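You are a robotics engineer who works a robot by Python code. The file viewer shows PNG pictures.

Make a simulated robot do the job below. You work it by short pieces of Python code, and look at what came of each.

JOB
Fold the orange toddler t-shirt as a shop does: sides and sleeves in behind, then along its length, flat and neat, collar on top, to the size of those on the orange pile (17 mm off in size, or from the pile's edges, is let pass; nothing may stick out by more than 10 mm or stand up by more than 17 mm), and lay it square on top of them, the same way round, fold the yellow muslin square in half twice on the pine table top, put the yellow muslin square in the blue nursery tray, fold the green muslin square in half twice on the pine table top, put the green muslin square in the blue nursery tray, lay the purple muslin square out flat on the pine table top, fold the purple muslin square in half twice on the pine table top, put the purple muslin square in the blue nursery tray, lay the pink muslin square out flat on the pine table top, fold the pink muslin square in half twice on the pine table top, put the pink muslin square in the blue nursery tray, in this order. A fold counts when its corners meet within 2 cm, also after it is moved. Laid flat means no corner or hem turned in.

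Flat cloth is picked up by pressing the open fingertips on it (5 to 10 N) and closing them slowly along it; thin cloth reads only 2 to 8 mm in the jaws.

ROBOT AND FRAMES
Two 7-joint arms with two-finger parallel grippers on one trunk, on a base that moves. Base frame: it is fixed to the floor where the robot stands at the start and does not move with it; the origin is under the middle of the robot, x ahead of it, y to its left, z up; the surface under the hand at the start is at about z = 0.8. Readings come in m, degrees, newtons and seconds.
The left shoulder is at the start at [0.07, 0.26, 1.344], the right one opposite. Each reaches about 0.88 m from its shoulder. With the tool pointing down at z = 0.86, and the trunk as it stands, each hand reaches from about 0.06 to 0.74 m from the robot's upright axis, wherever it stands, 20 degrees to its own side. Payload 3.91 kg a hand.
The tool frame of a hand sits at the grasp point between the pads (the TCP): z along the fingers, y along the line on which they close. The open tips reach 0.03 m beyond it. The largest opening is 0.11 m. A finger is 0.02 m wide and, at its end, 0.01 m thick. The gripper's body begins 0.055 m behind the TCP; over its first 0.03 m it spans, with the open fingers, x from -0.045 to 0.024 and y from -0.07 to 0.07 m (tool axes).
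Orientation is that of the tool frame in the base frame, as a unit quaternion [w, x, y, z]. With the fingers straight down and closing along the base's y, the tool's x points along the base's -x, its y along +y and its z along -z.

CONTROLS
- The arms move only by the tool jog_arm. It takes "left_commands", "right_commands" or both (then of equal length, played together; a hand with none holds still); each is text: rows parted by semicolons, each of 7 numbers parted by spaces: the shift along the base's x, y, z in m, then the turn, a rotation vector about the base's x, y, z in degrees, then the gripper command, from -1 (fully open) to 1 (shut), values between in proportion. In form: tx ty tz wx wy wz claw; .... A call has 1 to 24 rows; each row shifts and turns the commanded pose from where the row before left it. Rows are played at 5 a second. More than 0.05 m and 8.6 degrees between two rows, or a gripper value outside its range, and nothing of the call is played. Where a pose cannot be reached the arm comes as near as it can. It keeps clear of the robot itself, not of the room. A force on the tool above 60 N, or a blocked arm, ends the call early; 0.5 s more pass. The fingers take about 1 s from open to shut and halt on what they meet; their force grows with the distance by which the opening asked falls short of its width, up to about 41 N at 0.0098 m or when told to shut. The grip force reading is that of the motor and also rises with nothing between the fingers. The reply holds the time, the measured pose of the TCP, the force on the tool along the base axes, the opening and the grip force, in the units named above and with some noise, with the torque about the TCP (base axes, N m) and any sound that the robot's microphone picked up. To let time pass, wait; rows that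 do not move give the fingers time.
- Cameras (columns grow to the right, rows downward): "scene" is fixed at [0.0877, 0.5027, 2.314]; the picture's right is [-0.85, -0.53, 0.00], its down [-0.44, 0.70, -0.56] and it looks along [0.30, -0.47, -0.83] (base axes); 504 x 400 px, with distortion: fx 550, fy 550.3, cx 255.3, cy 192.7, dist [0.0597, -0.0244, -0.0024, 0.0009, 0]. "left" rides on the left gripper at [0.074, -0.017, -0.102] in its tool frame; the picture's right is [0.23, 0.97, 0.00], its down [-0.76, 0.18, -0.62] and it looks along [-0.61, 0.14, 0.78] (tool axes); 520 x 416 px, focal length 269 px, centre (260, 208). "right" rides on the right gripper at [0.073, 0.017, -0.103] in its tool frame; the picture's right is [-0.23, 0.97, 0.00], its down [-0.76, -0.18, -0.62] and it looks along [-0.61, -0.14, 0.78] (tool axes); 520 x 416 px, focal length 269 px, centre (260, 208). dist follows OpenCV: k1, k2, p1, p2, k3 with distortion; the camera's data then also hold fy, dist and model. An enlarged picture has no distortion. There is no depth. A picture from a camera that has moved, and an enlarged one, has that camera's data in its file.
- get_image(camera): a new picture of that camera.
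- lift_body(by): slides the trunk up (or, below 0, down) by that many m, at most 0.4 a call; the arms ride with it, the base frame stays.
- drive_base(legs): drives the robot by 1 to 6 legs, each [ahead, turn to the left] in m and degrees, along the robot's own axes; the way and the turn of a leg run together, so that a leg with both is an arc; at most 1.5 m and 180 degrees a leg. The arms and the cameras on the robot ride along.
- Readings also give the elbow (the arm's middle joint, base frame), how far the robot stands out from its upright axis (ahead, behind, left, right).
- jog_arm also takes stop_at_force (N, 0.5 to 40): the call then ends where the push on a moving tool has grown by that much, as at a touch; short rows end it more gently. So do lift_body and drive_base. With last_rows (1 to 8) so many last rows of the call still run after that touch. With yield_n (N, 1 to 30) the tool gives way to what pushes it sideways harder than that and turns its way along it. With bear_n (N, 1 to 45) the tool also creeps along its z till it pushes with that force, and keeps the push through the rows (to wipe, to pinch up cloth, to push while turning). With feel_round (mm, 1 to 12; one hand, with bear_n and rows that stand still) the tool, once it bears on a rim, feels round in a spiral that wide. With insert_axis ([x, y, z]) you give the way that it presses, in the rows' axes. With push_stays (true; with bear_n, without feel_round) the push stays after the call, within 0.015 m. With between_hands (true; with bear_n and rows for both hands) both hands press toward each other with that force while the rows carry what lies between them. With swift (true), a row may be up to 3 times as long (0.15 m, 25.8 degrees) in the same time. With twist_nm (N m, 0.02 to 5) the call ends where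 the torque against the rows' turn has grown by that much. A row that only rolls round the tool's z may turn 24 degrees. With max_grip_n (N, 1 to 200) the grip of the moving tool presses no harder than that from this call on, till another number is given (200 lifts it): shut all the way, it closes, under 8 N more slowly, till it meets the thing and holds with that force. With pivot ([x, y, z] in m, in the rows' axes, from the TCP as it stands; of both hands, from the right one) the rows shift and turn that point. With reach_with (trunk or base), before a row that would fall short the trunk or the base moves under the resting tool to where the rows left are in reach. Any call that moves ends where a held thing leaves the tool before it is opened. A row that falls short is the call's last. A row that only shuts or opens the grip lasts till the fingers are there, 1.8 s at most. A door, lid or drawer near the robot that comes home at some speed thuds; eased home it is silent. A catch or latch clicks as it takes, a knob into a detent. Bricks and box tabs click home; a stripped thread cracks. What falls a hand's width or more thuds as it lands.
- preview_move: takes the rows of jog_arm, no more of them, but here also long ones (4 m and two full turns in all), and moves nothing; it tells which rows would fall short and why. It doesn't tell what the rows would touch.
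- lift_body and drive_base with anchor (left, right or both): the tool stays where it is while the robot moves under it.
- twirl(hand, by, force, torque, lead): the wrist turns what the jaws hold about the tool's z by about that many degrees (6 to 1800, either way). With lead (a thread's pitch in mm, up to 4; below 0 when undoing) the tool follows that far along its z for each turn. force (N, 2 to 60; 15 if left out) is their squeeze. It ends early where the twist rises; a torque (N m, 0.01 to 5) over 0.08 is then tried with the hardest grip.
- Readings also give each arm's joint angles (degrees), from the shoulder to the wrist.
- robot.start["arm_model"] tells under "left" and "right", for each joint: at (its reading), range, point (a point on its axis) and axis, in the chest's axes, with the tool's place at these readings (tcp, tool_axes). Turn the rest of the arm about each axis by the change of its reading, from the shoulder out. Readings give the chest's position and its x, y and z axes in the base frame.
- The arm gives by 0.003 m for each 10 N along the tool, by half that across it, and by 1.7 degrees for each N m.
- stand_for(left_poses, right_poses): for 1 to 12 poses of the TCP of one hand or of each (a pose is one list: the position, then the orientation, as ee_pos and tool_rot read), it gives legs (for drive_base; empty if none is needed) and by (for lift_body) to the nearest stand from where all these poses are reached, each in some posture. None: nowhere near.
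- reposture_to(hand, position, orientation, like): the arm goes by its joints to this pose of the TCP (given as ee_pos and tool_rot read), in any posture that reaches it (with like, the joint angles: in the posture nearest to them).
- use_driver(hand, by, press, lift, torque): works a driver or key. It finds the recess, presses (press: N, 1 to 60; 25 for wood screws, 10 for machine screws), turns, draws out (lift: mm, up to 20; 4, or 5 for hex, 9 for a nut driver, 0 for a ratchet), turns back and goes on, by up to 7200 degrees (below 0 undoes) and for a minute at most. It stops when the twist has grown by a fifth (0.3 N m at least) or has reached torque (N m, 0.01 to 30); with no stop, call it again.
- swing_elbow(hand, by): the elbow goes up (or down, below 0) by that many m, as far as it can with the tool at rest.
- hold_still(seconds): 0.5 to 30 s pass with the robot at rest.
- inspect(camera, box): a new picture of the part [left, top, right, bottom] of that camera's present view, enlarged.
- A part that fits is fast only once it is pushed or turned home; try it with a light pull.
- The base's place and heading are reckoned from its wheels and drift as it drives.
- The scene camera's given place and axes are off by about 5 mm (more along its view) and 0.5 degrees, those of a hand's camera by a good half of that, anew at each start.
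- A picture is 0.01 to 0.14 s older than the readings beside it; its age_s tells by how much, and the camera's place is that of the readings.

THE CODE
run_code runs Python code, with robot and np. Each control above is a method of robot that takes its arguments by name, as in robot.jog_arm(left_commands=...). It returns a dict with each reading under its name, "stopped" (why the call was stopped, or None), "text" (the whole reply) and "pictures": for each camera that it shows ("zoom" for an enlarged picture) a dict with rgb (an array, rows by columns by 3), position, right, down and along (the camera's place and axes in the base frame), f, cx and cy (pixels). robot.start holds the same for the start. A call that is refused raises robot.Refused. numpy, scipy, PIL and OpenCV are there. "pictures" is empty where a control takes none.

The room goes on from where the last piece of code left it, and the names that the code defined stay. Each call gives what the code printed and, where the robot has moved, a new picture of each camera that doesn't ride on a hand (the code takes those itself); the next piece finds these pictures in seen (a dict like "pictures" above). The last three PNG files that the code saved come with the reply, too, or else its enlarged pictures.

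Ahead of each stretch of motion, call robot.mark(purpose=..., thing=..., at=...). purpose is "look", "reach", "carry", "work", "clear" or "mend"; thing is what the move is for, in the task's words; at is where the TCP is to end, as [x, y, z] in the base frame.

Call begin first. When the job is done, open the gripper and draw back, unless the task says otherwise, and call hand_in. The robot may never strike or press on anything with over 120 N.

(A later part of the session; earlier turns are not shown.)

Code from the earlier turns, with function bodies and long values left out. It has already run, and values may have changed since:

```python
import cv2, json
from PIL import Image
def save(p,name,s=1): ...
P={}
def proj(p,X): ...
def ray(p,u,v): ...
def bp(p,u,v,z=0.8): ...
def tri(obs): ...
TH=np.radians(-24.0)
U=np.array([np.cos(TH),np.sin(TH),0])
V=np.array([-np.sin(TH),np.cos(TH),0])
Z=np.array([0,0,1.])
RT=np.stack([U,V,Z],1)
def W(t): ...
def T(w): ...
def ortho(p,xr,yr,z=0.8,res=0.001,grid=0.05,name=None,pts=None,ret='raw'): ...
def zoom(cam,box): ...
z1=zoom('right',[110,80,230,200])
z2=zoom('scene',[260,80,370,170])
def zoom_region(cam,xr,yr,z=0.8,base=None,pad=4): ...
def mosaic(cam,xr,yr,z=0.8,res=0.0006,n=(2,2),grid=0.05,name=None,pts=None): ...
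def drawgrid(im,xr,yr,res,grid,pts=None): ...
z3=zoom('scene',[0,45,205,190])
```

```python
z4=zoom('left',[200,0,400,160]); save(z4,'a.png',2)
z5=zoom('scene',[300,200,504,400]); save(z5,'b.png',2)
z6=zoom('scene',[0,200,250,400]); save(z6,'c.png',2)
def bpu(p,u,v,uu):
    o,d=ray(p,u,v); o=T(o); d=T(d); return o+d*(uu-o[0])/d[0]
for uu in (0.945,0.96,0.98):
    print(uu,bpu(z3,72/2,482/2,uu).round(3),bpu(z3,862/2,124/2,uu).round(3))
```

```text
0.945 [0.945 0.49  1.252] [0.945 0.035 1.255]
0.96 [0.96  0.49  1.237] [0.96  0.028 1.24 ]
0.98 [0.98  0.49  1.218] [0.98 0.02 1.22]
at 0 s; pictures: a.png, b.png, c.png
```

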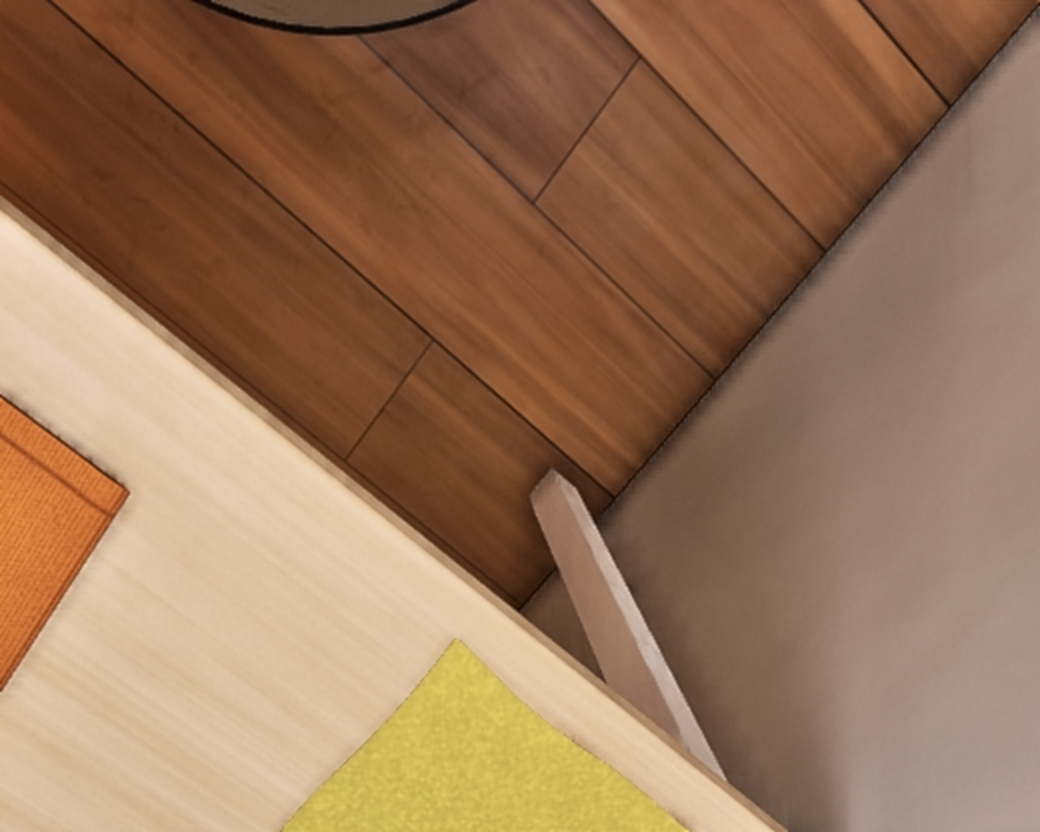

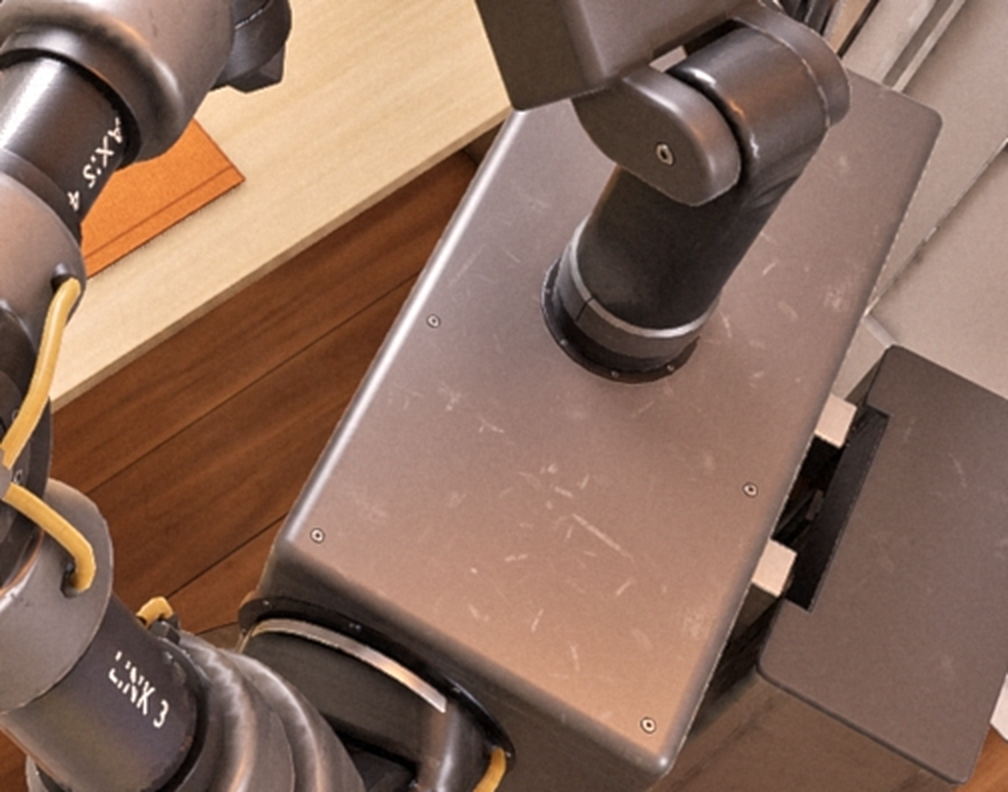

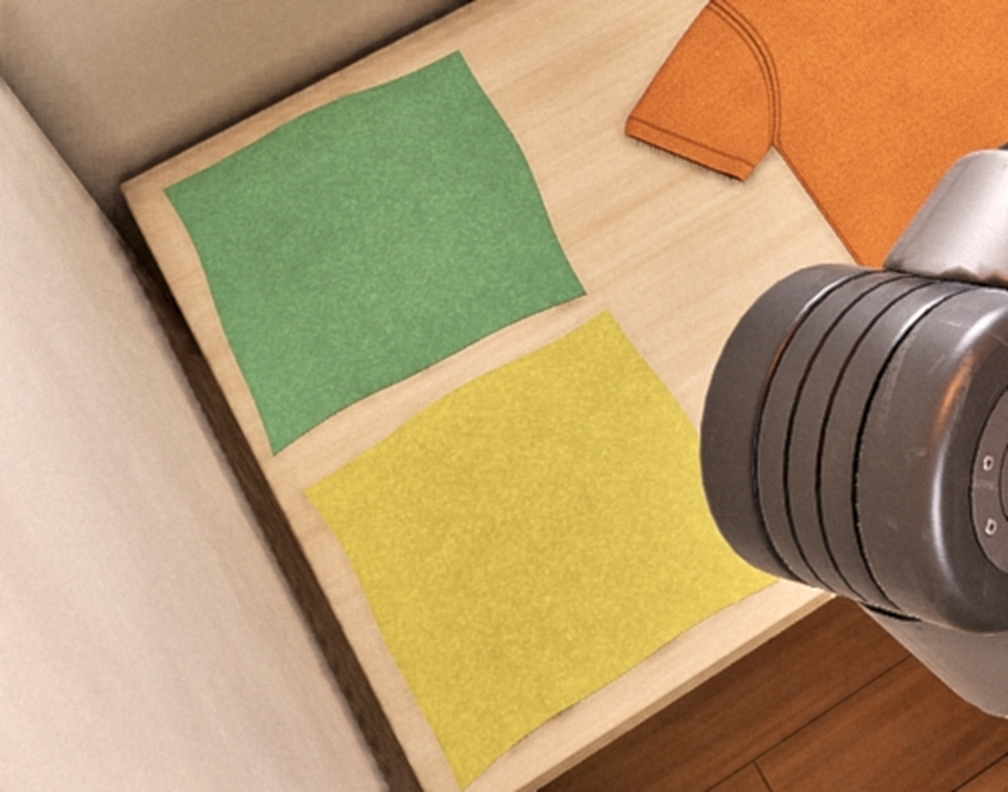

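```python
for px in [(1038,5),(520,610),(555,470)]: print(T(bp(z4,px[0]/2,px[1]/2,0.0)).round(3))
for zz in (0.1,0.2,0.3): print('base',zz,(bp(z4,345/2,35/2,zz)).round(3))
z7=zoom('scene',[330,60,504,260]); save(z7,'a.png',2)
z8=zoom('right',[0,0,200,240]); save(z8,'b.png',2)
ortho(P['scene'],(-0.8,1.2),(-1.8,0.8),z=0.0,res=0.0025,grid=0.2,name='c.png');
```

```text
[-0.151  0.636 -0.   ]
[0.506 0.637 0.   ]
[0.376 0.567 0.   ]
base 0.1 [0.274 0.066 0.1  ]
base 0.2 [0.272 0.063 0.2  ]
base 0.3 [0.269 0.061 0.3  ]
at 0 s; pictures: a.png, b.png, c.png
```

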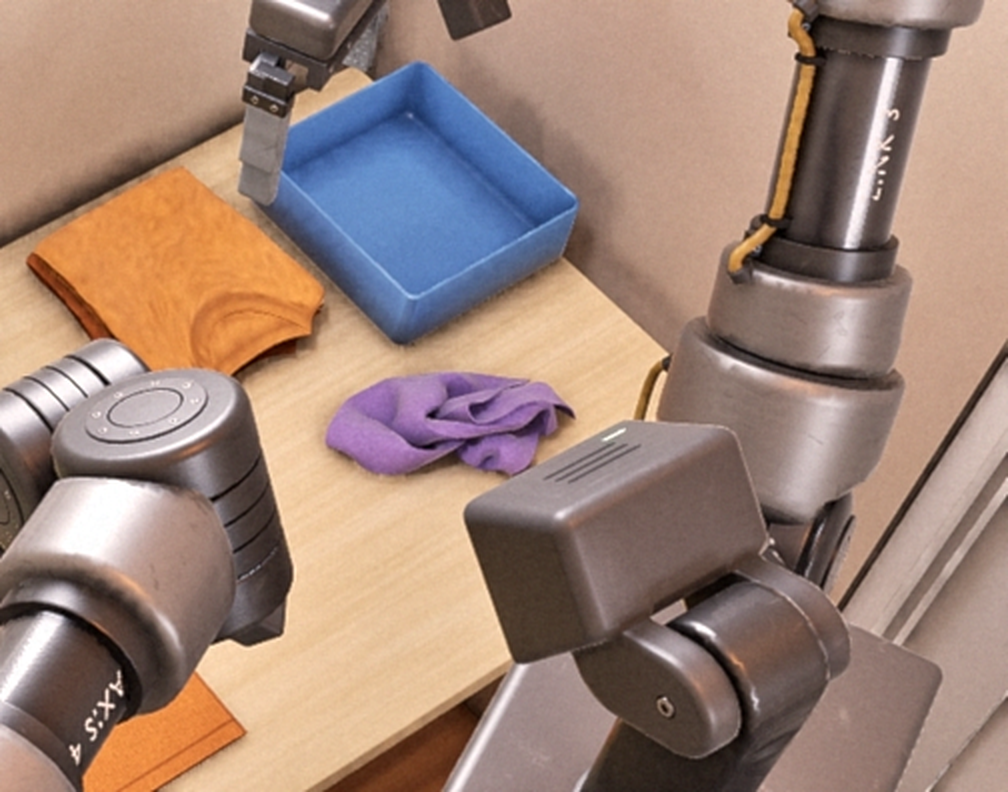

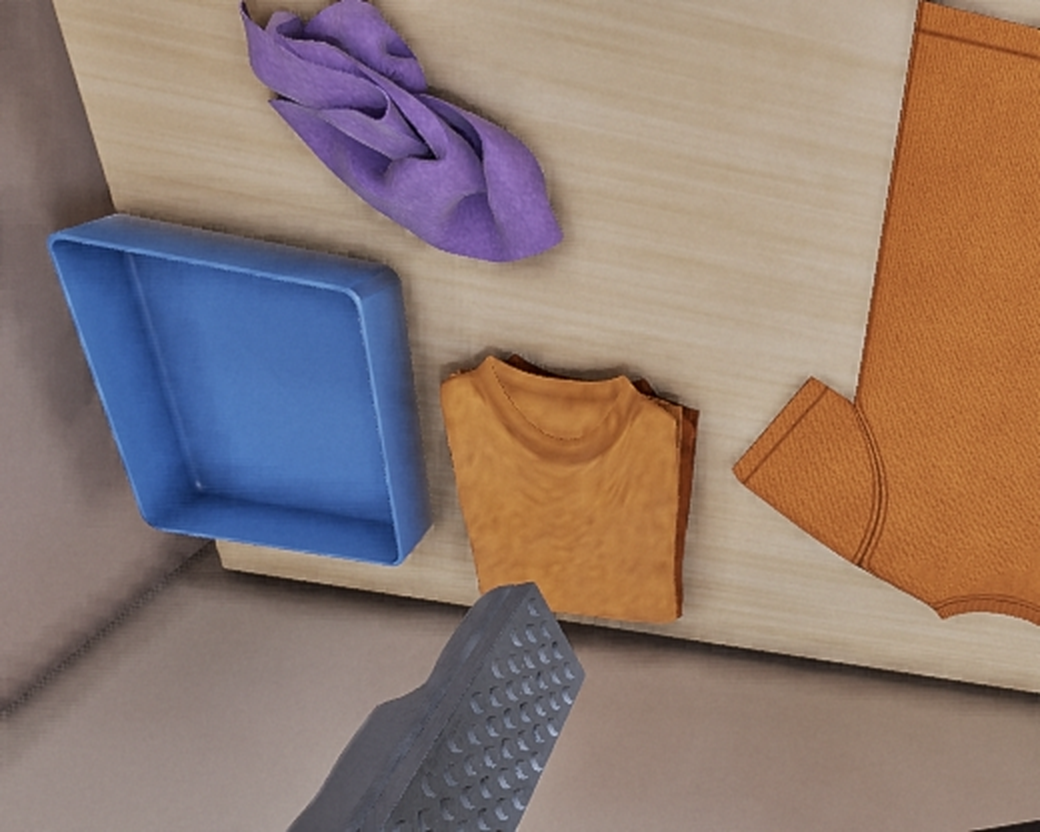

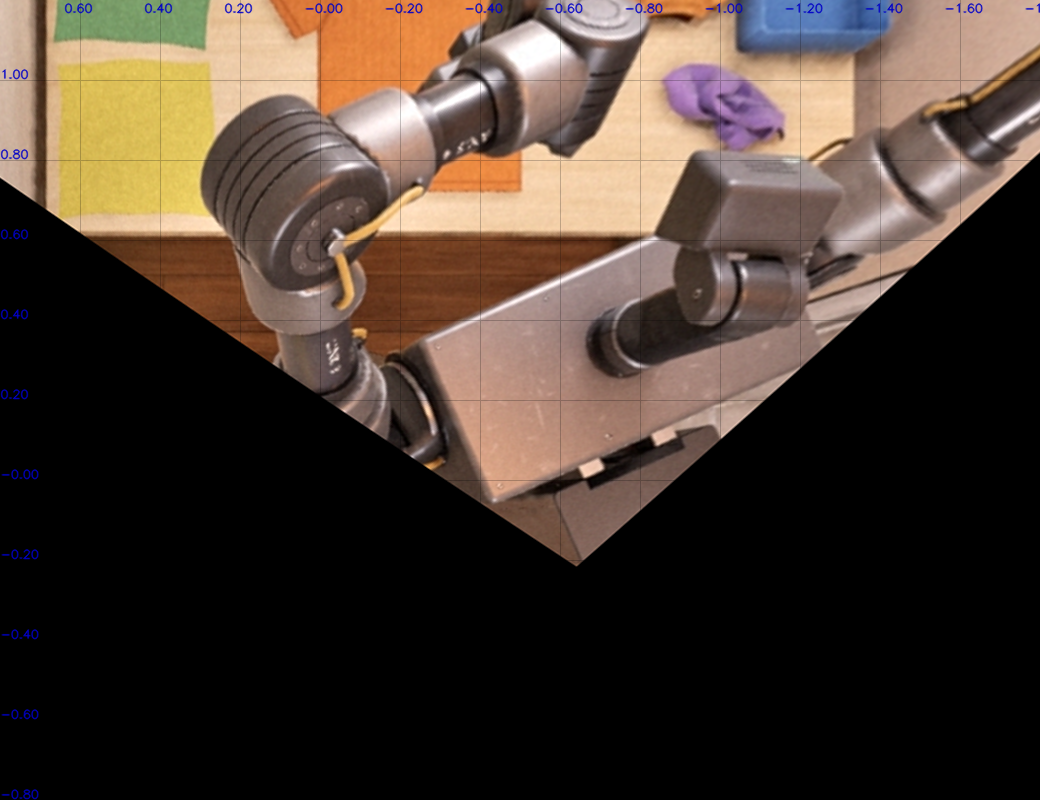

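```python
from scipy.spatial.transform import Rotation as Rot, Slerp
from scipy.optimize import least_squares
AM=robot.start['arm_model']
def fk(hand,q):
    m=AM[hand]; R=np.eye(3); t=np.zeros(3); pts=[]
    for i in range(7):
        p=np.array(m['point'][i]); a=np.array(m['axis'][i]); a=a/np.linalg.norm(a)
        pts.append(R@p+t)
        Ri=Rot.from_rotvec(a*np.radians(q[i]-m['at'][i])).as_matrix()
        t=R@(p-Ri@p)+t; R=R@Ri
    return R@np.array(m['tcp'])+t, R@np.array(m['tool_axes']).T, np.array(pts)
for h in ('left','right'):
    p,R,pts=fk(h,[0,0,0,0,0,0,0]); print(h,p.round(3),R.round(2),pts.round(3))
r=robot.preview_move(left_commands='0.3 -0.05 -0.5 0 0 -24 0')
print(r['text']); print([k for k in r])
def quat(R):
    x,y,z,w=Rot.from_matrix(R).as_quat(); return [w,x,y,z]
def Rq(q): return Rot.from_quat([q[1],q[2],q[3],q[0]]).as_matrix()
R0=np.array([[-1,0,0],[0,1,0],[0,0,-1.]])
def ori(yaw=0,tilt=(0,0,0)):
    # table frame orientation: yaw about z, then tilt rotvec (deg) in table axes
    return Rot.from_rotvec(np.radians(tilt)).as_matrix()@Rot.from_euler('z',yaw,degrees=True).as_matrix()@R0
def pose(t,R): return [float(x) for x in list(W(t))+quat(RT@R)]
r=robot.stand_for(left_poses=[pose([0.76,0.25,0.83],ori()),pose([0.76,-0.06,0.83],ori()),pose([0.85,0.08,0.83],ori())],right_poses=[pose([0.76,-0.24,0.83],ori()),pose([0.85,-0.06,0.83],ori())])
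print(r['text'])
```

```text
left [ 0.07   0.26  -0.878] [[-1.  0.  0.]
 [ 0.  1. -0.]
 [-0. -0. -1.]] [[ 0.07   0.188  0.   ]
 [ 0.07   0.26   0.   ]
 [ 0.07   0.26  -0.113]
 [ 0.101  0.26  -0.378]
 [ 0.07   0.26  -0.61 ]
 [ 0.07   0.26  -0.688]
 [ 0.07   0.26  -0.743]]
right [ 0.07  -0.26  -0.878] [[-1.  0. -0.]
 [ 0.  1. -0.]
 [ 0. -0. -1.]] [[ 0.07  -0.188  0.   ]
 [ 0.07  -0.26   0.   ]
 [ 0.07  -0.26  -0.113]
 [ 0.101 -0.26  -0.378]
 [ 0.07  -0.26  -0.61 ]
 [ 0.07  -0.26  -0.688]
 [ 0.07  -0.26  -0.743]]
left hand would fall short: row 1 (row 1: joint 3, 7 at its end (1 is at the shoulder); short by 0.231 m and 10.0 degrees; another posture of the arm reaches the last pose; with reach_with the robot looks for a place from which the rows are in reach)
['stopped', 'text', 'left hand would fall short', 'pictures']
legs: [[0.0, -26.6], [0.3354, 0.0], [0.0, 11.6]]
by: -0.1
at 0 s; pictures: scene
```

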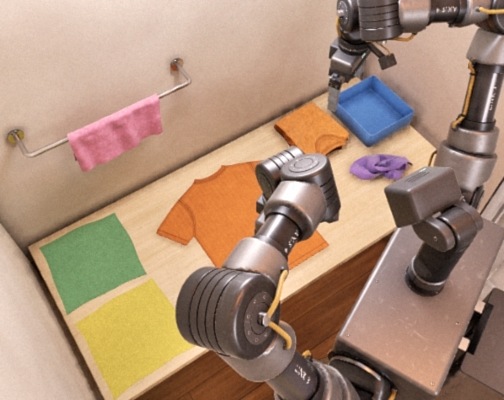

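```python
LIM=np.array(AM['left']['range'],float)
def _rod(a,th):
    K=np.array([[0,-a[2],a[1]],[a[2],0,-a[0]],[-a[1],a[0],0]]); return np.eye(3)+np.sin(th)*K+(1-np.cos(th))*K@K
_M={h:(np.array(AM[h]['point']),np.array(AM[h]['axis'])/np.linalg.norm(AM[h]['axis'],axis=1)[:,None],np.array(AM[h]['at']),np.array(AM[h]['tcp']),np.array(AM[h]['tool_axes']).T) for h in AM}
def fkj(h,q):
    Pn,A,at,tcp,TA=_M[h]; R=np.eye(3); t=np.zeros(3); pts=np.zeros((7,3)); ax=np.zeros((7,3))
    for i in range(7):
        pts[i]=R@Pn[i]+t; ax[i]=R@A[i]
        Ri=_rod(A[i],np.radians(q[i]-at[i])); t=R@(Pn[i]-Ri@Pn[i])+t; R=R@Ri
    p=R@tcp+t
    J=np.vstack([np.cross(ax,p-pts).T,ax.T])
    return p,R@TA,pts,J
def ik(h,p,R,q0,it=60,center=0.0):
    q=np.array(q0,float); mid=LIM.mean(1); half=(LIM[:,1]-LIM[:,0])/2
    for k in range(it):
        pp,RR,pts,J=fkj(h,q)
        e=np.r_[p-pp,0.2*Rot.from_matrix(R@RR.T).as_rotvec()]; J=J.copy(); J[3:]*=0.2
        err=np.linalg.norm(e)
        if err<2e-4 and (center==0 or k>25): break
        free=np.ones(7)
        for _ in range(2):
            Jf=J*free; Ji=Jf.T@np.linalg.inv(Jf@Jf.T+1e-4*np.eye(6)); dq=Ji@e
            if center and k<it-8: dq+=(np.eye(7)-Ji@Jf)@(-center*free*((q-mid)/half)**5)
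            dq=np.degrees(dq); s=np.abs(dq).max(); 
            if s>20: dq*=20/s
            hit=((q+dq<LIM[:,0])|(q+dq>LIM[:,1]))&((np.abs(q-LIM[:,0])<1e-6)|(np.abs(q-LIM[:,1])<1e-6))
            if not hit.any(): break
            free[hit]=0
        q=np.clip(q+dq,LIM[:,0],LIM[:,1])
    pp,RR,pts,J=fkj(h,q); err=np.linalg.norm(np.r_[p-pp,0.2*Rot.from_matrix(R@RR.T).as_rotvec()])
    return q,err,pts
def tochest(st,t,R):
    # st=(u,v,heading rel. table deg,chest z)
    Rc=Rot.from_euler('z',st[2],degrees=True).as_matrix(); c=np.array([st[0],st[1],st[3]])
    return Rc.T@(np.array(t)-c),Rc.T@R,Rc,c
def margin(q): return np.minimum(q-LIM[:,0],LIM[:,1]-q).min()
def sols(h,st,t,R,n=25,seed=0):
    p,Rr,Rc,c=tochest(st,t,R); rng=np.random.default_rng(seed); out=[]
    for i in range(n):
        q,e,pts=ik(h,p,Rr,rng.uniform(LIM[:,0],LIM[:,1])*0.8,it=70,center=0.3)
        if e<1e-3 and not any(np.abs(q-o[0]).max()<15 for o in out): out.append((q,Rc@pts[3]+c))
    return sorted(out,key=lambda o:-margin(o[0]))
np.set_printoptions(precision=3,suppress=True,linewidth=170)
st=(0.2,-0.08,0,1.24)
for h,t,R in [('left',[0.75,0.25,0.83],ori()),('left',[0.75,-0.05,0.83],ori()),('left',[0.435,-0.14,0.83],ori()),('left',[0.84,0.08,0.83],ori(-90)),('left',[0.45,0.08,0.83],ori(-90)),('right',[0.435,0.16,0.83],ori()),('right',[0.75,-0.24,0.83],ori()),('right',[0.45,-0.06,0.83],ori(90))]:
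    print(h,t)
    for q,e in sols(h,st,t,R): print('   ',q.round(0),round(margin(q)),e.round(2))
```

```text
left [0.75, 0.25, 0.83]
    [  79.   38. -100.   81.  -72.   -6.  133.] 12 [0.58 0.39 1.17]
    [  83.  -21.  108.   82.   69.   -4. -151.] 2 [0.63 0.07 1.18]
left [0.75, -0.05, 0.83]
    [ 77.  -0. -98.  63. -77.  -8. 154.] 7 [0.64 0.15 1.15]
    [  32.  -12.  -29.   77.   16. -111.   15.] 4 [0.49 0.09 0.94]
    [  35.  -10.  -38.   74.   40. -112.   -0.] 3 [0.5  0.1  0.95]
left [0.435, -0.14, 0.83]
    [  81.  -23. -116.  113.  -72.  -17. -135.] 0 [0.6  0.01 1.17]
left [0.84, 0.08, 0.83]
    [  47.   -7.    9.   51.  -58. -103.  -34.] 12 [0.56 0.14 1.  ]
    [  47.   -8.  -23.   51.   59. -103. -127.] 12 [0.56 0.12 1.  ]
    [  41.   -7.   -2.   62.  -17. -104.  -67.] 11 [0.54 0.13 0.98]
    [  79.    6. -102.   42.  -73.    3.   38.] 11 [0.64 0.19 1.16]
    [  42.   -6.  -16.   61.   27. -104. -101.] 11 [0.54 0.13 0.98]
    [ 89. -23. 134.  54.  52.  23. 140.] 0 [0.63 0.05 1.21]
left [0.45, 0.08, 0.83]
    [  82.    7. -129.  141.  -69.  -35.  130.] 3 [0.64 0.2  1.17]
right [0.435, 0.16, 0.83]
right [0.75, -0.24, 0.83]
    [  80.   18. -102.   79.  -73.   -7.  151.] 11 [ 0.63 -0.43  1.17]
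right [0.45, -0.06, 0.83]
    [  81.  -17. -117.  118.  -72.  -19.  134.] 6 [ 0.62 -0.2   1.17]
at 0 s; pictures: none, as the robot has not moved
```

```python
def bestm(h,p,R,seeds):
    best=None
    for s in seeds:
        q,e,pts=ik(h,p,R,s,it=50,center=0.3)
        if e<1e-3:
            m=np.minimum(q-LIM[:,0],LIM[:,1]-q)[:6].min()
            if best is None or m>best[0]: best=(m,q,pts)
    return best
import time; t0=time.time()
for cz in (1.2,1.3,1.4):
    print('chest',cz)
    ys=np.arange(0.5,-0.41,-0.1); print('     ',' '.join('%5.1f'%y for y in ys))
    for x in np.arange(0.7,0.1,-0.1):
        row=[]
        for y in ys:
            b=bestm('left',np.array([x,y,0.83-cz]),ori(-90),[[70,20,-100,80,-60,-10,60],[30,0,-60,90,-30,-70,0]])
            row.append('    .' if b is None else '%5d'%b[0])
        print('%4.1f '%x,' '.join(row))
print(time.time()-t0)
```

```text
chest 1.2
        0.5   0.4   0.3   0.2   0.1   0.0  -0.1  -0.2  -0.3  -0.4
 0.7      .    20    23    21    14     .     .     .     .     .
 0.6     13    14    15    15    15    11     .     .     .     .
 0.5     13    14    15    16    16    16     3     .     .     .
 0.4     12    12    14    15    17    16     5     .     .     .
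 0.3     12     7     1     2    10    12     0     .     .     .
 0.2      8     .     .     .     .     0     .     .     .     .
chest 1.3
        0.5   0.4   0.3   0.2   0.1   0.0  -0.1  -0.2  -0.3  -0.4
 0.7      .     .    11     .     .     .     .     .     .     .
 0.6     29    18    17    16    15     9     .     .     .     .
 0.5     20    19    18    17    16    14     0     .     .     .
 0.4     22    19    17    16    16    15     5     .     .     .
 0.3     28    21    16    14    14    12     4     .     .     .
 0.2     22    11     5     6     9     6     2     1     .     .
chest 1.4
        0.5   0.4   0.3   0.2   0.1   0.0  -0.1  -0.2  -0.3  -0.4
 0.7      .     .     .     .     .     .     .     .     .     .
 0.6      .    23    30    27    17     .     .     .     .     .
 0.5     28    26    25    23    20    14     0     .     .     .
 0.4     33    29    24    20    18    15     6     .     .     .
 0.3     41    34    25    20    19    19    10     .     .     .
 0.2     38    29    25    25    21    18    15     1     .     .
6.920301914215088
at 0 s; pictures: none, as the robot has not moved
```

```python
for zz in (1.22,1.24): print(T(bp(z3,140/2,582/2,zz)),T(bp(z3,932/2,215/2,zz)),T(bp(z3,77/2,490/2,zz)))
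def chk(h,st,poses,seed=[70,10,-100,90,-65,-10,0]):
    q=np.array(seed,float); out=[]
    for i,(t,R) in enumerate(poses):
        p,Rr,Rc,c=tochest(st,t,R); best=None
        for s7 in ([q[6]] if i else [-120,0,120]):
            q0=q.copy(); q0[6]=s7
            qq,e,pts=ik(h,p,Rr,q0,it=80,center=0.3)
            if best is None or e<best[1]-1e-4: best=(qq,e,pts)
        q,e,pts=best; out.append(q)
        print('  ',h,np.round(t,3),'q',q.round(0),'err %.3f'%e,'m %d'%margin(q),'elb',(Rc@pts[3]+c).round(2))
    return out
st=(0.235,0.02,-27,1.30)
for yaw in (0,180):
    print('yaw',yaw)
    chk('left',st,[([0.757,-0.235,0.98],ori(yaw)),([0.757,-0.235,0.83],ori(yaw)),([0.757,-0.08,0.96],ori(yaw)),([0.757,0.06,0.84],ori(yaw,(30,0,0)))])
    chk('right',st,[([0.432,-0.14,0.98],ori(yaw)),([0.432,-0.14,0.83],ori(yaw)),([0.432,-0.08,0.87],ori(yaw)),([0.432,-0.035,0.84],ori(yaw,(15,0,0)))])
print(ori(0,(30,0,0))[:,2])
```

```text
[0.895 0.485 1.22 ] [0.894 0.023 1.22 ] [0.971 0.49  1.22 ]
[0.877 0.486 1.24 ] [0.876 0.032 1.24 ] [0.951 0.49  1.24 ]
yaw 0
   left [ 0.757 -0.235  0.98 ] q [ 101.   -9. -131.   69.  -53.   25. -161.] err 0.000 m 11 elb [ 0.7  -0.02  1.35]
   left [ 0.757 -0.235  0.83 ] q [  82.  -15. -139.   48.  -47.   22. -167.] err 0.000 m 4 elb [ 0.68 -0.04  1.23]
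   left [ 0.757 -0.08   0.96 ] q [  99.   16. -122.  100.  -60.    4. -161.] err 0.000 m 10 elb [0.78 0.12 1.34]
   left [0.757 0.06  0.84 ] q [  85.    9. -137.   86.  -71.    6. -166.] err 0.000 m 6 elb [0.77 0.09 1.24]
   right [ 0.432 -0.14   0.98 ] q [  98.  -11. -114.  141.  -67.  -14. -150.] err 0.000 m 3 elb [ 0.55 -0.32  1.34]
   right [ 0.432 -0.14   0.83 ] q [  73.   -6. -126.  121.  -68.  -31. -171.] err 0.000 m 1 elb [ 0.52 -0.34  1.18]
   right [ 0.432 -0.08   0.87 ] q [  78.  -18. -122.  122.  -72.  -24. -158.] err 0.000 m 4 elb [ 0.55 -0.27  1.21]
   right [ 0.432 -0.035  0.84 ] q [  82.  -20. -137.  118.  -36.  -29. -172.] err 0.000 m 0 elb [ 0.55 -0.26  1.23]
yaw 180
   left [ 0.757 -0.235  0.98 ] q [  94.   -6. -114.   63.  -69.   15.    8.] err 0.000 m 14 elb [ 0.72 -0.01  1.32]
   left [ 0.757 -0.235  0.83 ] q [  71.  -12. -102.   32.  -70.   -3.  -18.] err 0.000 m 10 elb [ 0.67 -0.03  1.18]
   left [ 0.757 -0.08   0.96 ] q [  95.   18. -114.   98.  -67.    1.   17.] err 0.000 m 16 elb [0.78 0.13 1.32]
   left [0.757 0.06  0.84 ] q [  82.   12. -130.   85.  -77.    2.   12.] err 0.000 m 6 elb [0.77 0.1  1.23]
   right [ 0.432 -0.14   0.98 ] q [  99.  -11. -115.  141.  -65.  -14.   30.] err 0.000 m 3 elb [ 0.55 -0.32  1.35]
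   right [ 0.432 -0.14   0.83 ] q [  71.   -5. -123.  120.  -72.  -32.    9.] err 0.000 m 12 elb [ 0.52 -0.35  1.16]
   right [ 0.432 -0.08   0.87 ] q [  77.  -18. -121.  122.  -73.  -25.   22.] err 0.000 m 5 elb [ 0.55 -0.27  1.2 ]
   right [ 0.432 -0.035  0.84 ] q [  63.   -6. -113.  117.  -67.  -34.   -0.] err 0.000 m 16 elb [ 0.5  -0.33  1.12]
[ 0.     0.5   -0.866]
at 0 s; pictures: none, as the robot has not moved
```

```python
for st in [(0.205,0.0,-25,1.344),(0.205,0.0,-28,1.32),(0.205,-0.02,-25,1.30)]:
    print(st)
    chk('left',st,[([0.757,-0.235,0.98],ori(180)),([0.757,-0.235,0.83],ori(180)),([0.757,-0.08,0.96],ori(180)),([0.757,0.06,0.84],ori(180,(-35,0,0)))])
    chk('right',st,[([0.432,-0.14,0.94],ori(180)),([0.432,-0.14,0.83],ori(180)),([0.432,-0.08,0.87],ori(180)),([0.432,-0.04,0.84],ori(180,(-15,0,0)))])
```

```text
(0.205, 0.0, -25, 1.344)
   left [ 0.757 -0.235  0.98 ] q [  87.   -7. -112.   51.  -71.   11.   -4.] err 0.000 m 12 elb [ 0.68 -0.02  1.31]
   left [ 0.757 -0.235  0.83 ] q [  70.  -21. -147.   21.  -47.   34.    0.] err 0.000 m 0 elb [ 0.6  -0.06  1.2 ]
   left [ 0.757 -0.08   0.96 ] q [  88.   19. -112.   89.  -67.   -2.    5.] err 0.000 m 16 elb [0.75 0.14 1.32]
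   left [0.757 0.06  0.84 ] q [ 46.  54. -83.  93. -32.  -3. -42.] err 0.000 m 51 elb [0.66 0.39 1.18]
   right [ 0.432 -0.14   0.94 ] q [  84.  -10. -120.  126.  -70.  -21.   18.] err 0.000 m 13 elb [ 0.53 -0.34  1.29]
   right [ 0.432 -0.14   0.83 ] q [  64.   -3. -119.  108.  -71.  -33.   -3.] err 0.000 m 12 elb [ 0.48 -0.36  1.16]
   right [ 0.432 -0.08   0.87 ] q [  69.  -15. -120.  109.  -73.  -27.   11.] err 0.000 m 7 elb [ 0.51 -0.29  1.2 ]
   right [ 0.432 -0.04   0.84 ] q [  60.  -23. -120.   92.  -84.  -26.    8.] err 0.025 m 0 elb [ 0.49 -0.23  1.16]
(0.205, 0.0, -28, 1.32)
   left [ 0.757 -0.235  0.98 ] q [  91.   -1. -113.   62.  -70.   12.    3.] err 0.000 m 14 elb [ 0.7  -0.01  1.32]
   left [ 0.757 -0.235  0.83 ] q [  70.  -10. -104.   26.  -68.   -0.  -23.] err 0.000 m 12 elb [ 0.64 -0.05  1.19]
   left [ 0.757 -0.08   0.96 ] q [  91.   23. -113.   95.  -68.   -1.    9.] err 0.000 m 16 elb [0.76 0.14 1.32]
   left [0.757 0.06  0.84 ] q [ 46.  60. -83.  99. -31.  -4. -39.] err 0.000 m 44 elb [0.68 0.4  1.17]
   right [ 0.432 -0.14   0.94 ] q [  88.  -12. -117.  127.  -69.  -17.   18.] err 0.000 m 11 elb [ 0.52 -0.34  1.29]
   right [ 0.432 -0.14   0.83 ] q [  68.   -6. -120.  110.  -72.  -30.   -1.] err 0.000 m 12 elb [ 0.48 -0.36  1.17]
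   right [ 0.432 -0.08   0.87 ] q [  73.  -18. -119.  111.  -73.  -23.   12.] err 0.000 m 4 elb [ 0.51 -0.29  1.2 ]
   right [ 0.432 -0.04   0.84 ] q [  63.  -23. -117.   96.  -84.  -24.    7.] err 0.034 m 0 elb [ 0.49 -0.25  1.15]
(0.205, -0.02, -25, 1.3)
   left [ 0.757 -0.235  0.98 ] q [  94.   -3. -114.   64.  -69.   14.    4.] err 0.000 m 14 elb [ 0.7  -0.01  1.32]
   left [ 0.757 -0.235  0.83 ] q [  72.   -9. -102.   34.  -70.   -3.  -21.] err 0.000 m 13 elb [ 0.66 -0.04  1.18]
   left [ 0.757 -0.08   0.96 ] q [  94.   22. -114.   96.  -68.    2.    9.] err 0.000 m 16 elb [0.75 0.14 1.32]
   left [0.757 0.06  0.84 ] q [ 50.  60. -84. 100. -34.  -3. -38.] err 0.000 m 43 elb [0.66 0.4  1.16]
   right [ 0.432 -0.14   0.94 ] q [  91.  -14. -116.  129.  -68.  -15.   25.] err 0.000 m 8 elb [ 0.54 -0.33  1.3 ]
   right [ 0.432 -0.14   0.83 ] q [  71.   -9. -121.  114.  -72.  -28.    9.] err 0.000 m 12 elb [ 0.51 -0.35  1.17]
   right [ 0.432 -0.08   0.87 ] q [  77.  -20. -118.  114.  -73.  -21.   19.] err 0.000 m 2 elb [ 0.53 -0.28  1.21]
   right [ 0.432 -0.04   0.84 ] q [  65.  -23. -115.   99.  -84.  -21.   12.] err 0.040 m 0 elb [ 0.5  -0.25  1.15]
at 0 s; pictures: none, as the robot has not moved
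```

```python
LAST={'r':robot.start}
def upd(r,show=True):
    LAST['r']={**LAST['r'],**{k:v for k,v in r.items() if k!='pictures'}}
    if show: status(r)
    return r
def cur(h):
    r=LAST['r']; return T(r[h+'_ee_pos']), RT.T@Rq(r[h+'_tool_rot'])
def stance():
    r=LAST['r']; c=T(r['chest position']); ax=np.array(r['chest axes'])[0]
    return (c[0],c[1],np.degrees(np.arctan2(ax[1],ax[0])-TH),c[2])
def status(r=None):
    L=LAST['r']
    if r is not None and r.get('stopped'): print('STOPPED:',r['stopped'])
    if r is not None:
        for k in r:
            if k not in robot.start and k!='pictures': print('  *',k,':',r[k])
    print('t=%.1f'%L['time'],'stance',np.round(stance(),3))
    for h in ('left','right'):
        p,R=cur(h)
        print(' ',h[0],'p',p.round(4),'z',R[:,2].round(2),'x',R[:,0].round(2),'w %.4f'%L[h+'_grip_width'],'g',L[h+'_gripper_force'],'F',T(L[h+'_ft_force']).round(1),'q',np.round(L[h+'_joint angles']).astype(int),'elb',T(L[h+'_elbow']).round(2))
def mark(purpose,thing,t): robot.mark(purpose=purpose,thing=thing,at=[float(x) for x in W(t)])
def carryover(stB,t,R,stA):
    p,Rr,_,_=tochest(stB,t,R); Rc=Rot.from_euler('z',stA[2],degrees=True).as_matrix()
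    return Rc@p+np.array([stA[0],stA[1],stA[3]]),Rc@Rr
SHIRT='orange toddler t-shirt'
stB=(0.205,0.02,-25,1.30)
mark('reach',SHIRT,[0.757,-0.235,0.98])
upd(robot.lift_body(by=-0.044))
stA=stance()
for h,t,like in [('left',[0.757,-0.235,0.98],[90,-3,-108,60,-72,8,0]),('right',[0.432,-0.14,0.94],[85,-5,-110,130,-72,-20,15])]:
    tt,RR=carryover(stB,t,ori(180),stA); ps=pose(tt,RR)
    mark('reach',SHIRT,t)
    upd(robot.reposture_to(hand=h,position=ps[:3],orientation=ps[3:],like=like))
```

```text
t=1.2 stance [-0.   0.  24.   1.3]
  l p [0.266 0.172 1.371] z [ 0. -0. -1.] x [-0.91 -0.41  0.  ] w 0.1100 g 0.2 F [-0.   0.1  0.1] q [ 153   12  -96  115  -62   58 -154] elb [0.1  0.38 1.63]
  r p [ 0.477 -0.156  1.405] z [ 0.  0. -1.] x [-0.91 -0.4  -0.01] w 0.1100 g 0.1 F [-0.   0.1 -0.2] q [ -9 147  42 110 -84  59 141] elb [ 0.32 -0.35  1.62]
t=4.6 stance [ 0.  -0.  24.   1.3]
  l p [0.555 0.249 0.98 ] z [ 0. -0. -1.] x [0.66 0.75 0.  ] w 0.1100 g 0.0 F [-0.2 -0.1 -0.1] q [  90  -11 -109   46  -76   13   -7] elb [0.33 0.33 1.29]
  r p [ 0.478 -0.156  1.404] z [ 0.  0. -1.] x [-0.91 -0.4  -0.01] w 0.1100 g 0.0 F [ 0.1  0.  -0.1] q [ -9 147  42 110 -84  59 141] elb [ 0.32 -0.35  1.62]
Traceback (most recent call last):
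  File "code13", line 34, in <module>
    upd(robot.reposture_to(hand=h,position=ps[:3],orientation=ps[3:],like=like))
        ~~~~~~~~~~~~~~~~~~^^^^^^^^^^^^^^^^^^^^^^^^^^^^^^^^^^^^^^^^^^^^^^^^^^^^^
Refused: it found no way there; nothing moved
at 5 s; pictures: scene
```

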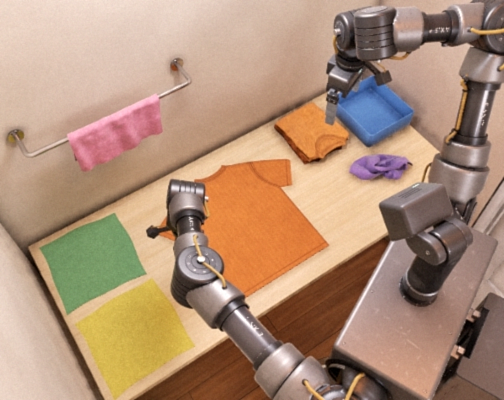

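```python
q0=np.array(LAST['r']['right_joint angles'],float)
def dev(h,qa,qb):
    ps=np.array([fkj(h,qa+(qb-qa)*s)[0] for s in np.linspace(0,1,21)]); a,b=ps[0],ps[-1]
    d=b-a; s=np.clip((ps-a)@d/(d@d+1e-9),0,1); dist=np.linalg.norm(ps-(a+s[:,None]*d),axis=1)
    return dist.max(), min(a[2],b[2])-ps[:,2].min()
for p in [[0.273,-0.05,-0.36],[0.35,-0.15,-0.3],[0.4,-0.25,-0.25],[0.4,-0.35,-0.2],[0.45,-0.4,-0.1],[0.35,-0.45,-0.25],[0.3,-0.3,-0.3]]:
    for yaw in (205,):
        rng=np.random.default_rng(0); res=[]
        for i in range(25):
            q,e,pts=ik('right',np.array(p),ori(yaw),np.array([70,20,-100,110,-60,-10,0])+rng.normal(0,25,7),it=60)
            if e<1e-3 and q[1]<100: res.append((dev('right',q0,q),q))
        res.sort(key=lambda r:r[0][0])
        print(p,[(np.round(r[0],2),r[1].round(0)) for r in res[:2]])
print(robot.preview_move(right_commands='-0.08 0.2 -0.46 0 0 0 0')['text'])
```

```text
[0.273, -0.05, -0.36] [(array([0.22, 0.  ]), array([ 112.,  -23., -140.,  133.,  -31.,  -17.,   21.])), (array([0.23, 0.  ]), array([ 102.,  -14., -129.,  133.,  -50.,  -17.,   21.]))]
[0.35, -0.15, -0.3] [(array([0.22, 0.  ]), array([ 112.,   11., -130.,  137.,  -50.,   -9.,   -0.])), (array([0.22, 0.  ]), array([ 110.,   12., -128.,  137.,  -52.,   -9.,   -0.]))]
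[0.4, -0.25, -0.25] [(array([0.2 , 0.01]), array([ 127.,   25., -146.,  133.,  -42.,    2.,  -23.])), (array([0.21, 0.01]), array([ 122.,   31., -135.,  133.,  -53.,    3.,  -23.]))]
[0.4, -0.35, -0.2] [(array([0.19, 0.02]), array([ 137.,   45., -146.,  132.,  -56.,   12.,  -41.])), (array([0.19, 0.02]), array([ 135.,   47., -142.,  132.,  -59.,   12.,  -41.]))]
[0.45, -0.4, -0.1] [(array([0.19, 0.05]), array([ 148.,   45., -147.,  115.,  -66.,   30.,  -58.])), (array([0.19, 0.05]), array([ 148.,   45., -147.,  115.,  -66.,   30.,  -58.]))]
[0.35, -0.45, -0.25] [(array([0.19, 0.01]), array([ 137.,   69., -147.,  132.,  -71.,    3.,  -60.])), (array([0.19, 0.01]), array([ 137.,   69., -147.,  132.,  -71.,    3.,  -60.]))]
[0.3, -0.3, -0.3] []
right hand would fall short: row 1 (row 1: joint 5, 7 at its end (1 is at the shoulder); short by 0.394 m and 0.0 degrees; another posture of the arm reaches the last pose; with reach_with the robot looks for a place from which the rows are in reach)
at 5 s; pictures: scene
```

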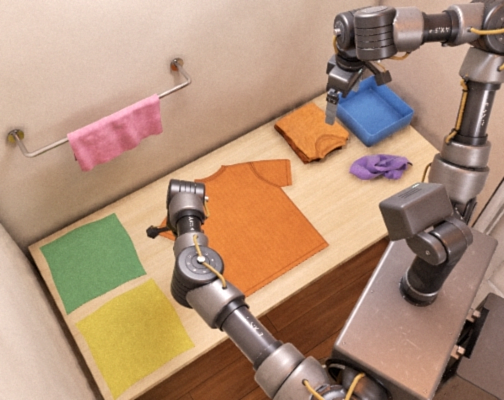

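```python
stA=stance()
def fkT(h,q,st=None):
    st=st or stance(); Rc=Rot.from_euler('z',st[2],degrees=True).as_matrix(); c=np.array([st[0],st[1],st[3]])
    p,R,pts,_=fkj(h,np.array(q,float)); return Rc@p+c,Rc@R,pts@Rc.T+c
tt,RR=carryover(stB,[0.432,-0.14,0.94],ori(180),stA)
p,Rr,_,_=tochest(stA,tt,RR); q1,e,_=ik('right',p,Rr,[85,-5,-110,130,-72,-20,15],center=0.3); print(q1,e)
for s in np.linspace(0,1,11):
    q=q0+(q1-q0)*s; p,R,pts=fkT('right',q); print('%.1f'%s,p.round(2),R[:,2].round(2),'elb',pts[3].round(2),'wr',pts[5].round(2),np.round(dev('right',q0,q),2),np.round(dev('right',q,q1),2))
```

```text
[  91.953   -7.515 -117.662  132.715  -67.419  -16.994   21.323] 0.0001345845023144052
0.0 [ 0.48 -0.16  1.4 ] [ 0.  0. -1.] elb [ 0.32 -0.35  1.62] wr [ 0.48 -0.16  1.59] [0. 0.] [0.25 0.  ]
0.1 [ 0.51 -0.26  1.36] [ 0.03  0.16 -0.99] elb [ 0.3  -0.45  1.56] wr [ 0.5  -0.29  1.55] [0.01 0.  ] [0.17 0.  ]
0.2 [ 0.52 -0.31  1.28] [ 0.    0.32 -0.95] elb [ 0.31 -0.52  1.47] wr [ 0.52 -0.37  1.46] [0.03 0.  ] [0.11 0.  ]
0.3 [ 0.52 -0.3   1.18] [-0.07  0.46 -0.89] elb [ 0.33 -0.55  1.37] wr [ 0.53 -0.39  1.35] [0.07 0.  ] [0.08 0.  ]
0.4 [ 0.5  -0.23  1.09] [-0.19  0.55 -0.81] elb [ 0.37 -0.53  1.28] wr [ 0.54 -0.34  1.25] [0.12 0.  ] [0.06 0.  ]
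0.5 [ 0.47 -0.14  1.04] [-0.32  0.57 -0.76] elb [ 0.42 -0.48  1.2 ] wr [ 0.54 -0.24  1.18] [0.17 0.  ] [0.05 0.  ]
0.6 [ 0.42 -0.03  1.01] [-0.44  0.51 -0.74] elb [ 0.47 -0.39  1.16] wr [ 0.51 -0.13  1.15] [0.21 0.  ] [0.04 0.  ]
0.7 [0.36 0.04 1.  ] [-0.49  0.39 -0.78] elb [ 0.51 -0.29  1.16] wr [ 0.45 -0.03  1.14] [0.24 0.  ] [0.04 0.  ]
0.8 [0.3  0.08 0.98] [-0.45  0.23 -0.86] elb [ 0.53 -0.18  1.19] wr [0.38 0.04 1.15] [0.25 0.  ] [0.02 0.  ]
0.9 [0.26 0.08 0.96] [-0.28  0.09 -0.96] elb [ 0.52 -0.08  1.24] wr [0.31 0.07 1.14] [0.25 0.  ] [0.01 0.  ]
1.0 [0.27 0.07 0.94] [-0. -0. -1.] elb [0.48 0.01 1.3 ] wr [0.27 0.07 1.13] [0.25 0.  ] [0. 0.]
at 5 s; pictures: none, as the robot has not moved
```

```python
mark('reach',SHIRT,[0.432,-0.14,0.94])
qm=q0+(q1-q0)*0.4; p,R,_=fkT('right',qm); ps=pose(p,R)
upd(robot.reposture_to(hand='right',position=ps[:3],orientation=ps[3:],like=[float(x) for x in qm]))
ps=pose(tt,RR)
upd(robot.reposture_to(hand='right',position=ps[:3],orientation=ps[3:],like=[float(x) for x in q1]))
upd(robot.drive_base(legs=[[0.04,0],[0.174,-48.7]]))
print(LAST['r']['robot x, y, heading'],LAST['r']['stands out'])
def snap(c): return robot.get_image(camera=c)['pictures'][c]
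for c in ('left','right'): P[c]=snap(c); save(P[c],c+'.png',2)
```

```text
t=7.4 stance [ 0.    -0.    24.     1.301]
  l p [0.554 0.249 0.98 ] z [ 0. -0. -1.] x [ 0.66  0.75 -0.  ] w 0.1100 g 0.1 F [-0.2 -0.1  0.1] q [  90  -10 -109   46  -76   13   -7] elb [0.33 0.33 1.29]
  r p [ 0.505 -0.234  1.092] z [-0.19  0.55 -0.81] x [-0.56 -0.74 -0.37] w 0.1100 g 0.1 F [ 0.2  0.2 -0.1] q [ 30  85 -21 119 -77  28  93] elb [ 0.37 -0.53  1.28]
t=11.2 stance [ 0.    -0.    24.     1.301]
  l p [0.554 0.249 0.98 ] z [ 0. -0. -1.] x [ 0.66  0.75 -0.  ] w 0.1100 g 0.0 F [-0.1 -0.1  0. ] q [  90  -10 -109   46  -76   13   -7] elb [0.33 0.33 1.29]
  r p [0.27  0.066 0.94 ] z [-0.  0. -1.] x [0.66 0.75 0.  ] w 0.1100 g 0.0 F [-0.1 -0.3 -0.2] q [  93   -8 -119  133  -66  -17   22] elb [0.48 0.01 1.3 ]
t=14.7 stance [  0.209   0.016 -24.937   1.301]
  l p [ 0.761 -0.238  0.979] z [ 0. -0. -1.] x [1. 0. 0.] w 0.1100 g 0.0 F [-0.1 -0.1  0.2] q [  90  -10 -109   46  -76   13   -7] elb [ 0.67 -0.02  1.29]
  r p [ 0.436 -0.144  0.94 ] z [ 0.  0. -1.] x [ 1. -0.  0.] w 0.1100 g 0.1 F [ 0.2  0.1 -0.1] q [  93   -8 -119  133  -66  -17   22] elb [ 0.53 -0.33  1.3 ]
[0.199, -0.0677, -48.9] [0.69, 0.28, 0.33, 0.32]
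at 15 s; pictures: scene, left.png, right.png
```

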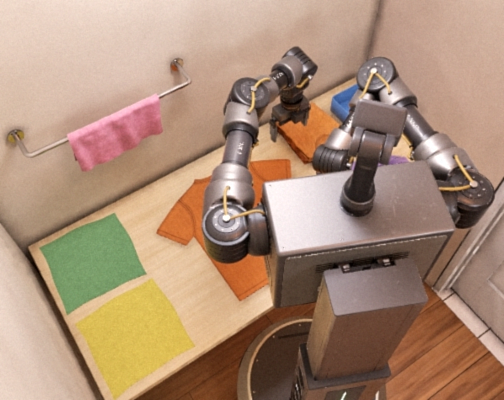

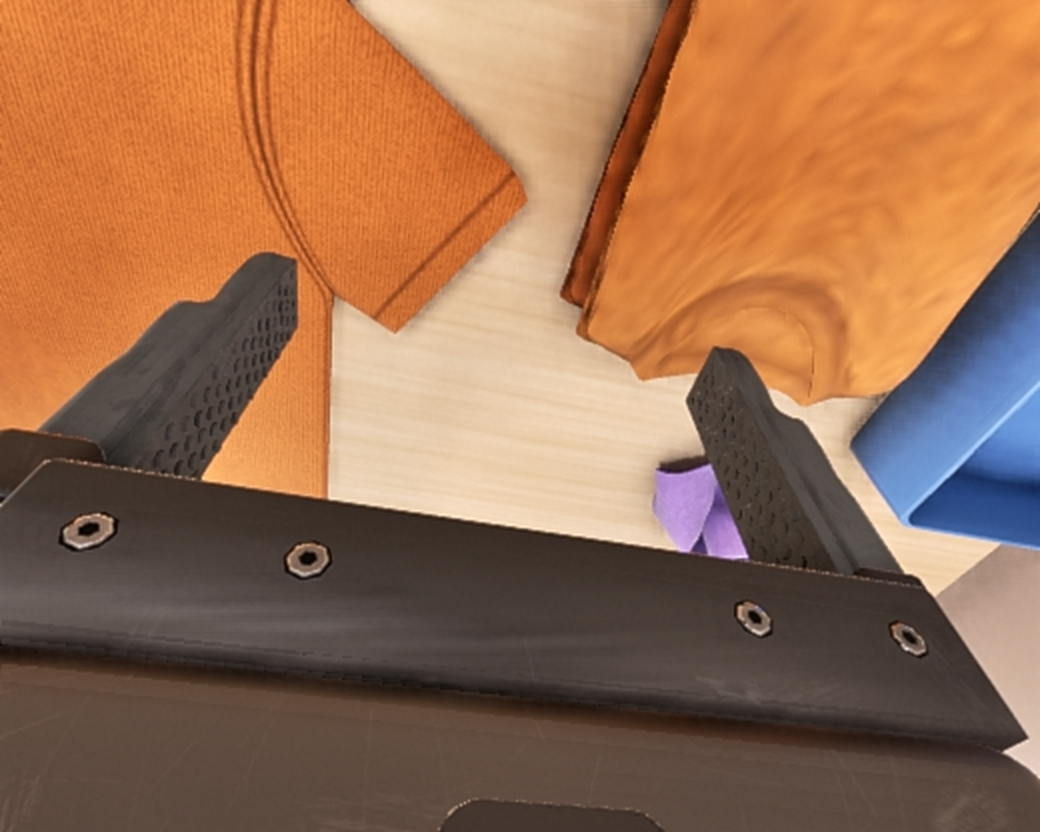

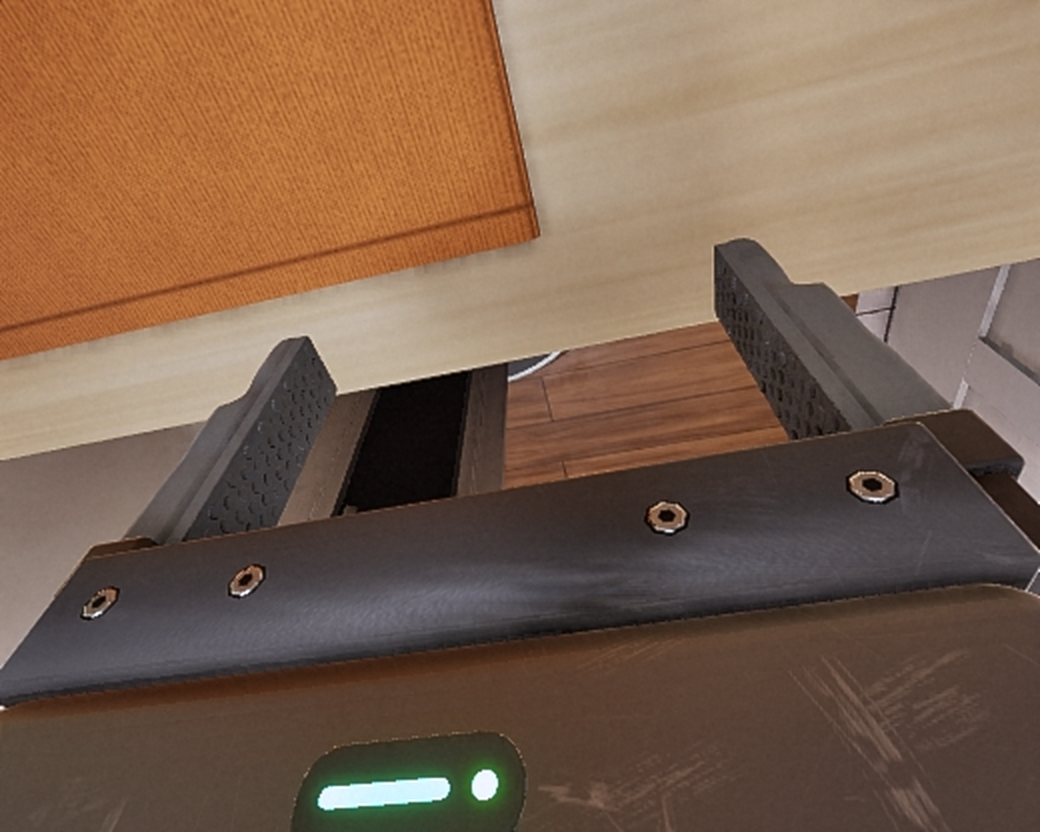

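```python
def tips_overlay(h,name,box=None,s=2):
    p=snap(h) if box is None else zoom(h,box)
    r=LAST['r']; pos=np.array(r[h+'_ee_pos']); R=Rq(r[h+'_tool_rot']); w=r[h+'_grip_width']
    im=np.array(Image.fromarray(p['rgb']).resize((p['rgb'].shape[1]*s,p['rgb'].shape[0]*s),Image.LANCZOS))
    for sg in (-1,1):
        C=[[x,sg*(w/2+y),0.03] for x,y in [(-.01,0),(.01,0),(.01,.01),(-.01,.01)]]
        uv=(proj(p,pos+np.array(C)@R.T)+0.5)*s-0.5
        cv2.polylines(im,[uv.round().astype(np.int32)],True,(0,255,0),1,cv2.LINE_AA)
    Image.fromarray(im).save(name)
a=ortho(P['left'],(0.62,0.92),(-0.50,-0.08),z=0.803,res=0.0005,grid=0.02,ret='im')
b=ortho(P['right'],(0.32,0.54),(-0.40,0.02),z=0.803,res=0.0005,grid=0.02,ret='im')
Image.fromarray(np.vstack([a[:,:840],b[:,:840]])).save('a.png')
tips_overlay('left','b.png',[100,80,400,260]); tips_overlay('right','c.png',[100,80,400,260])
```

```text
at 15 s; pictures: a.png, b.png, c.png
```

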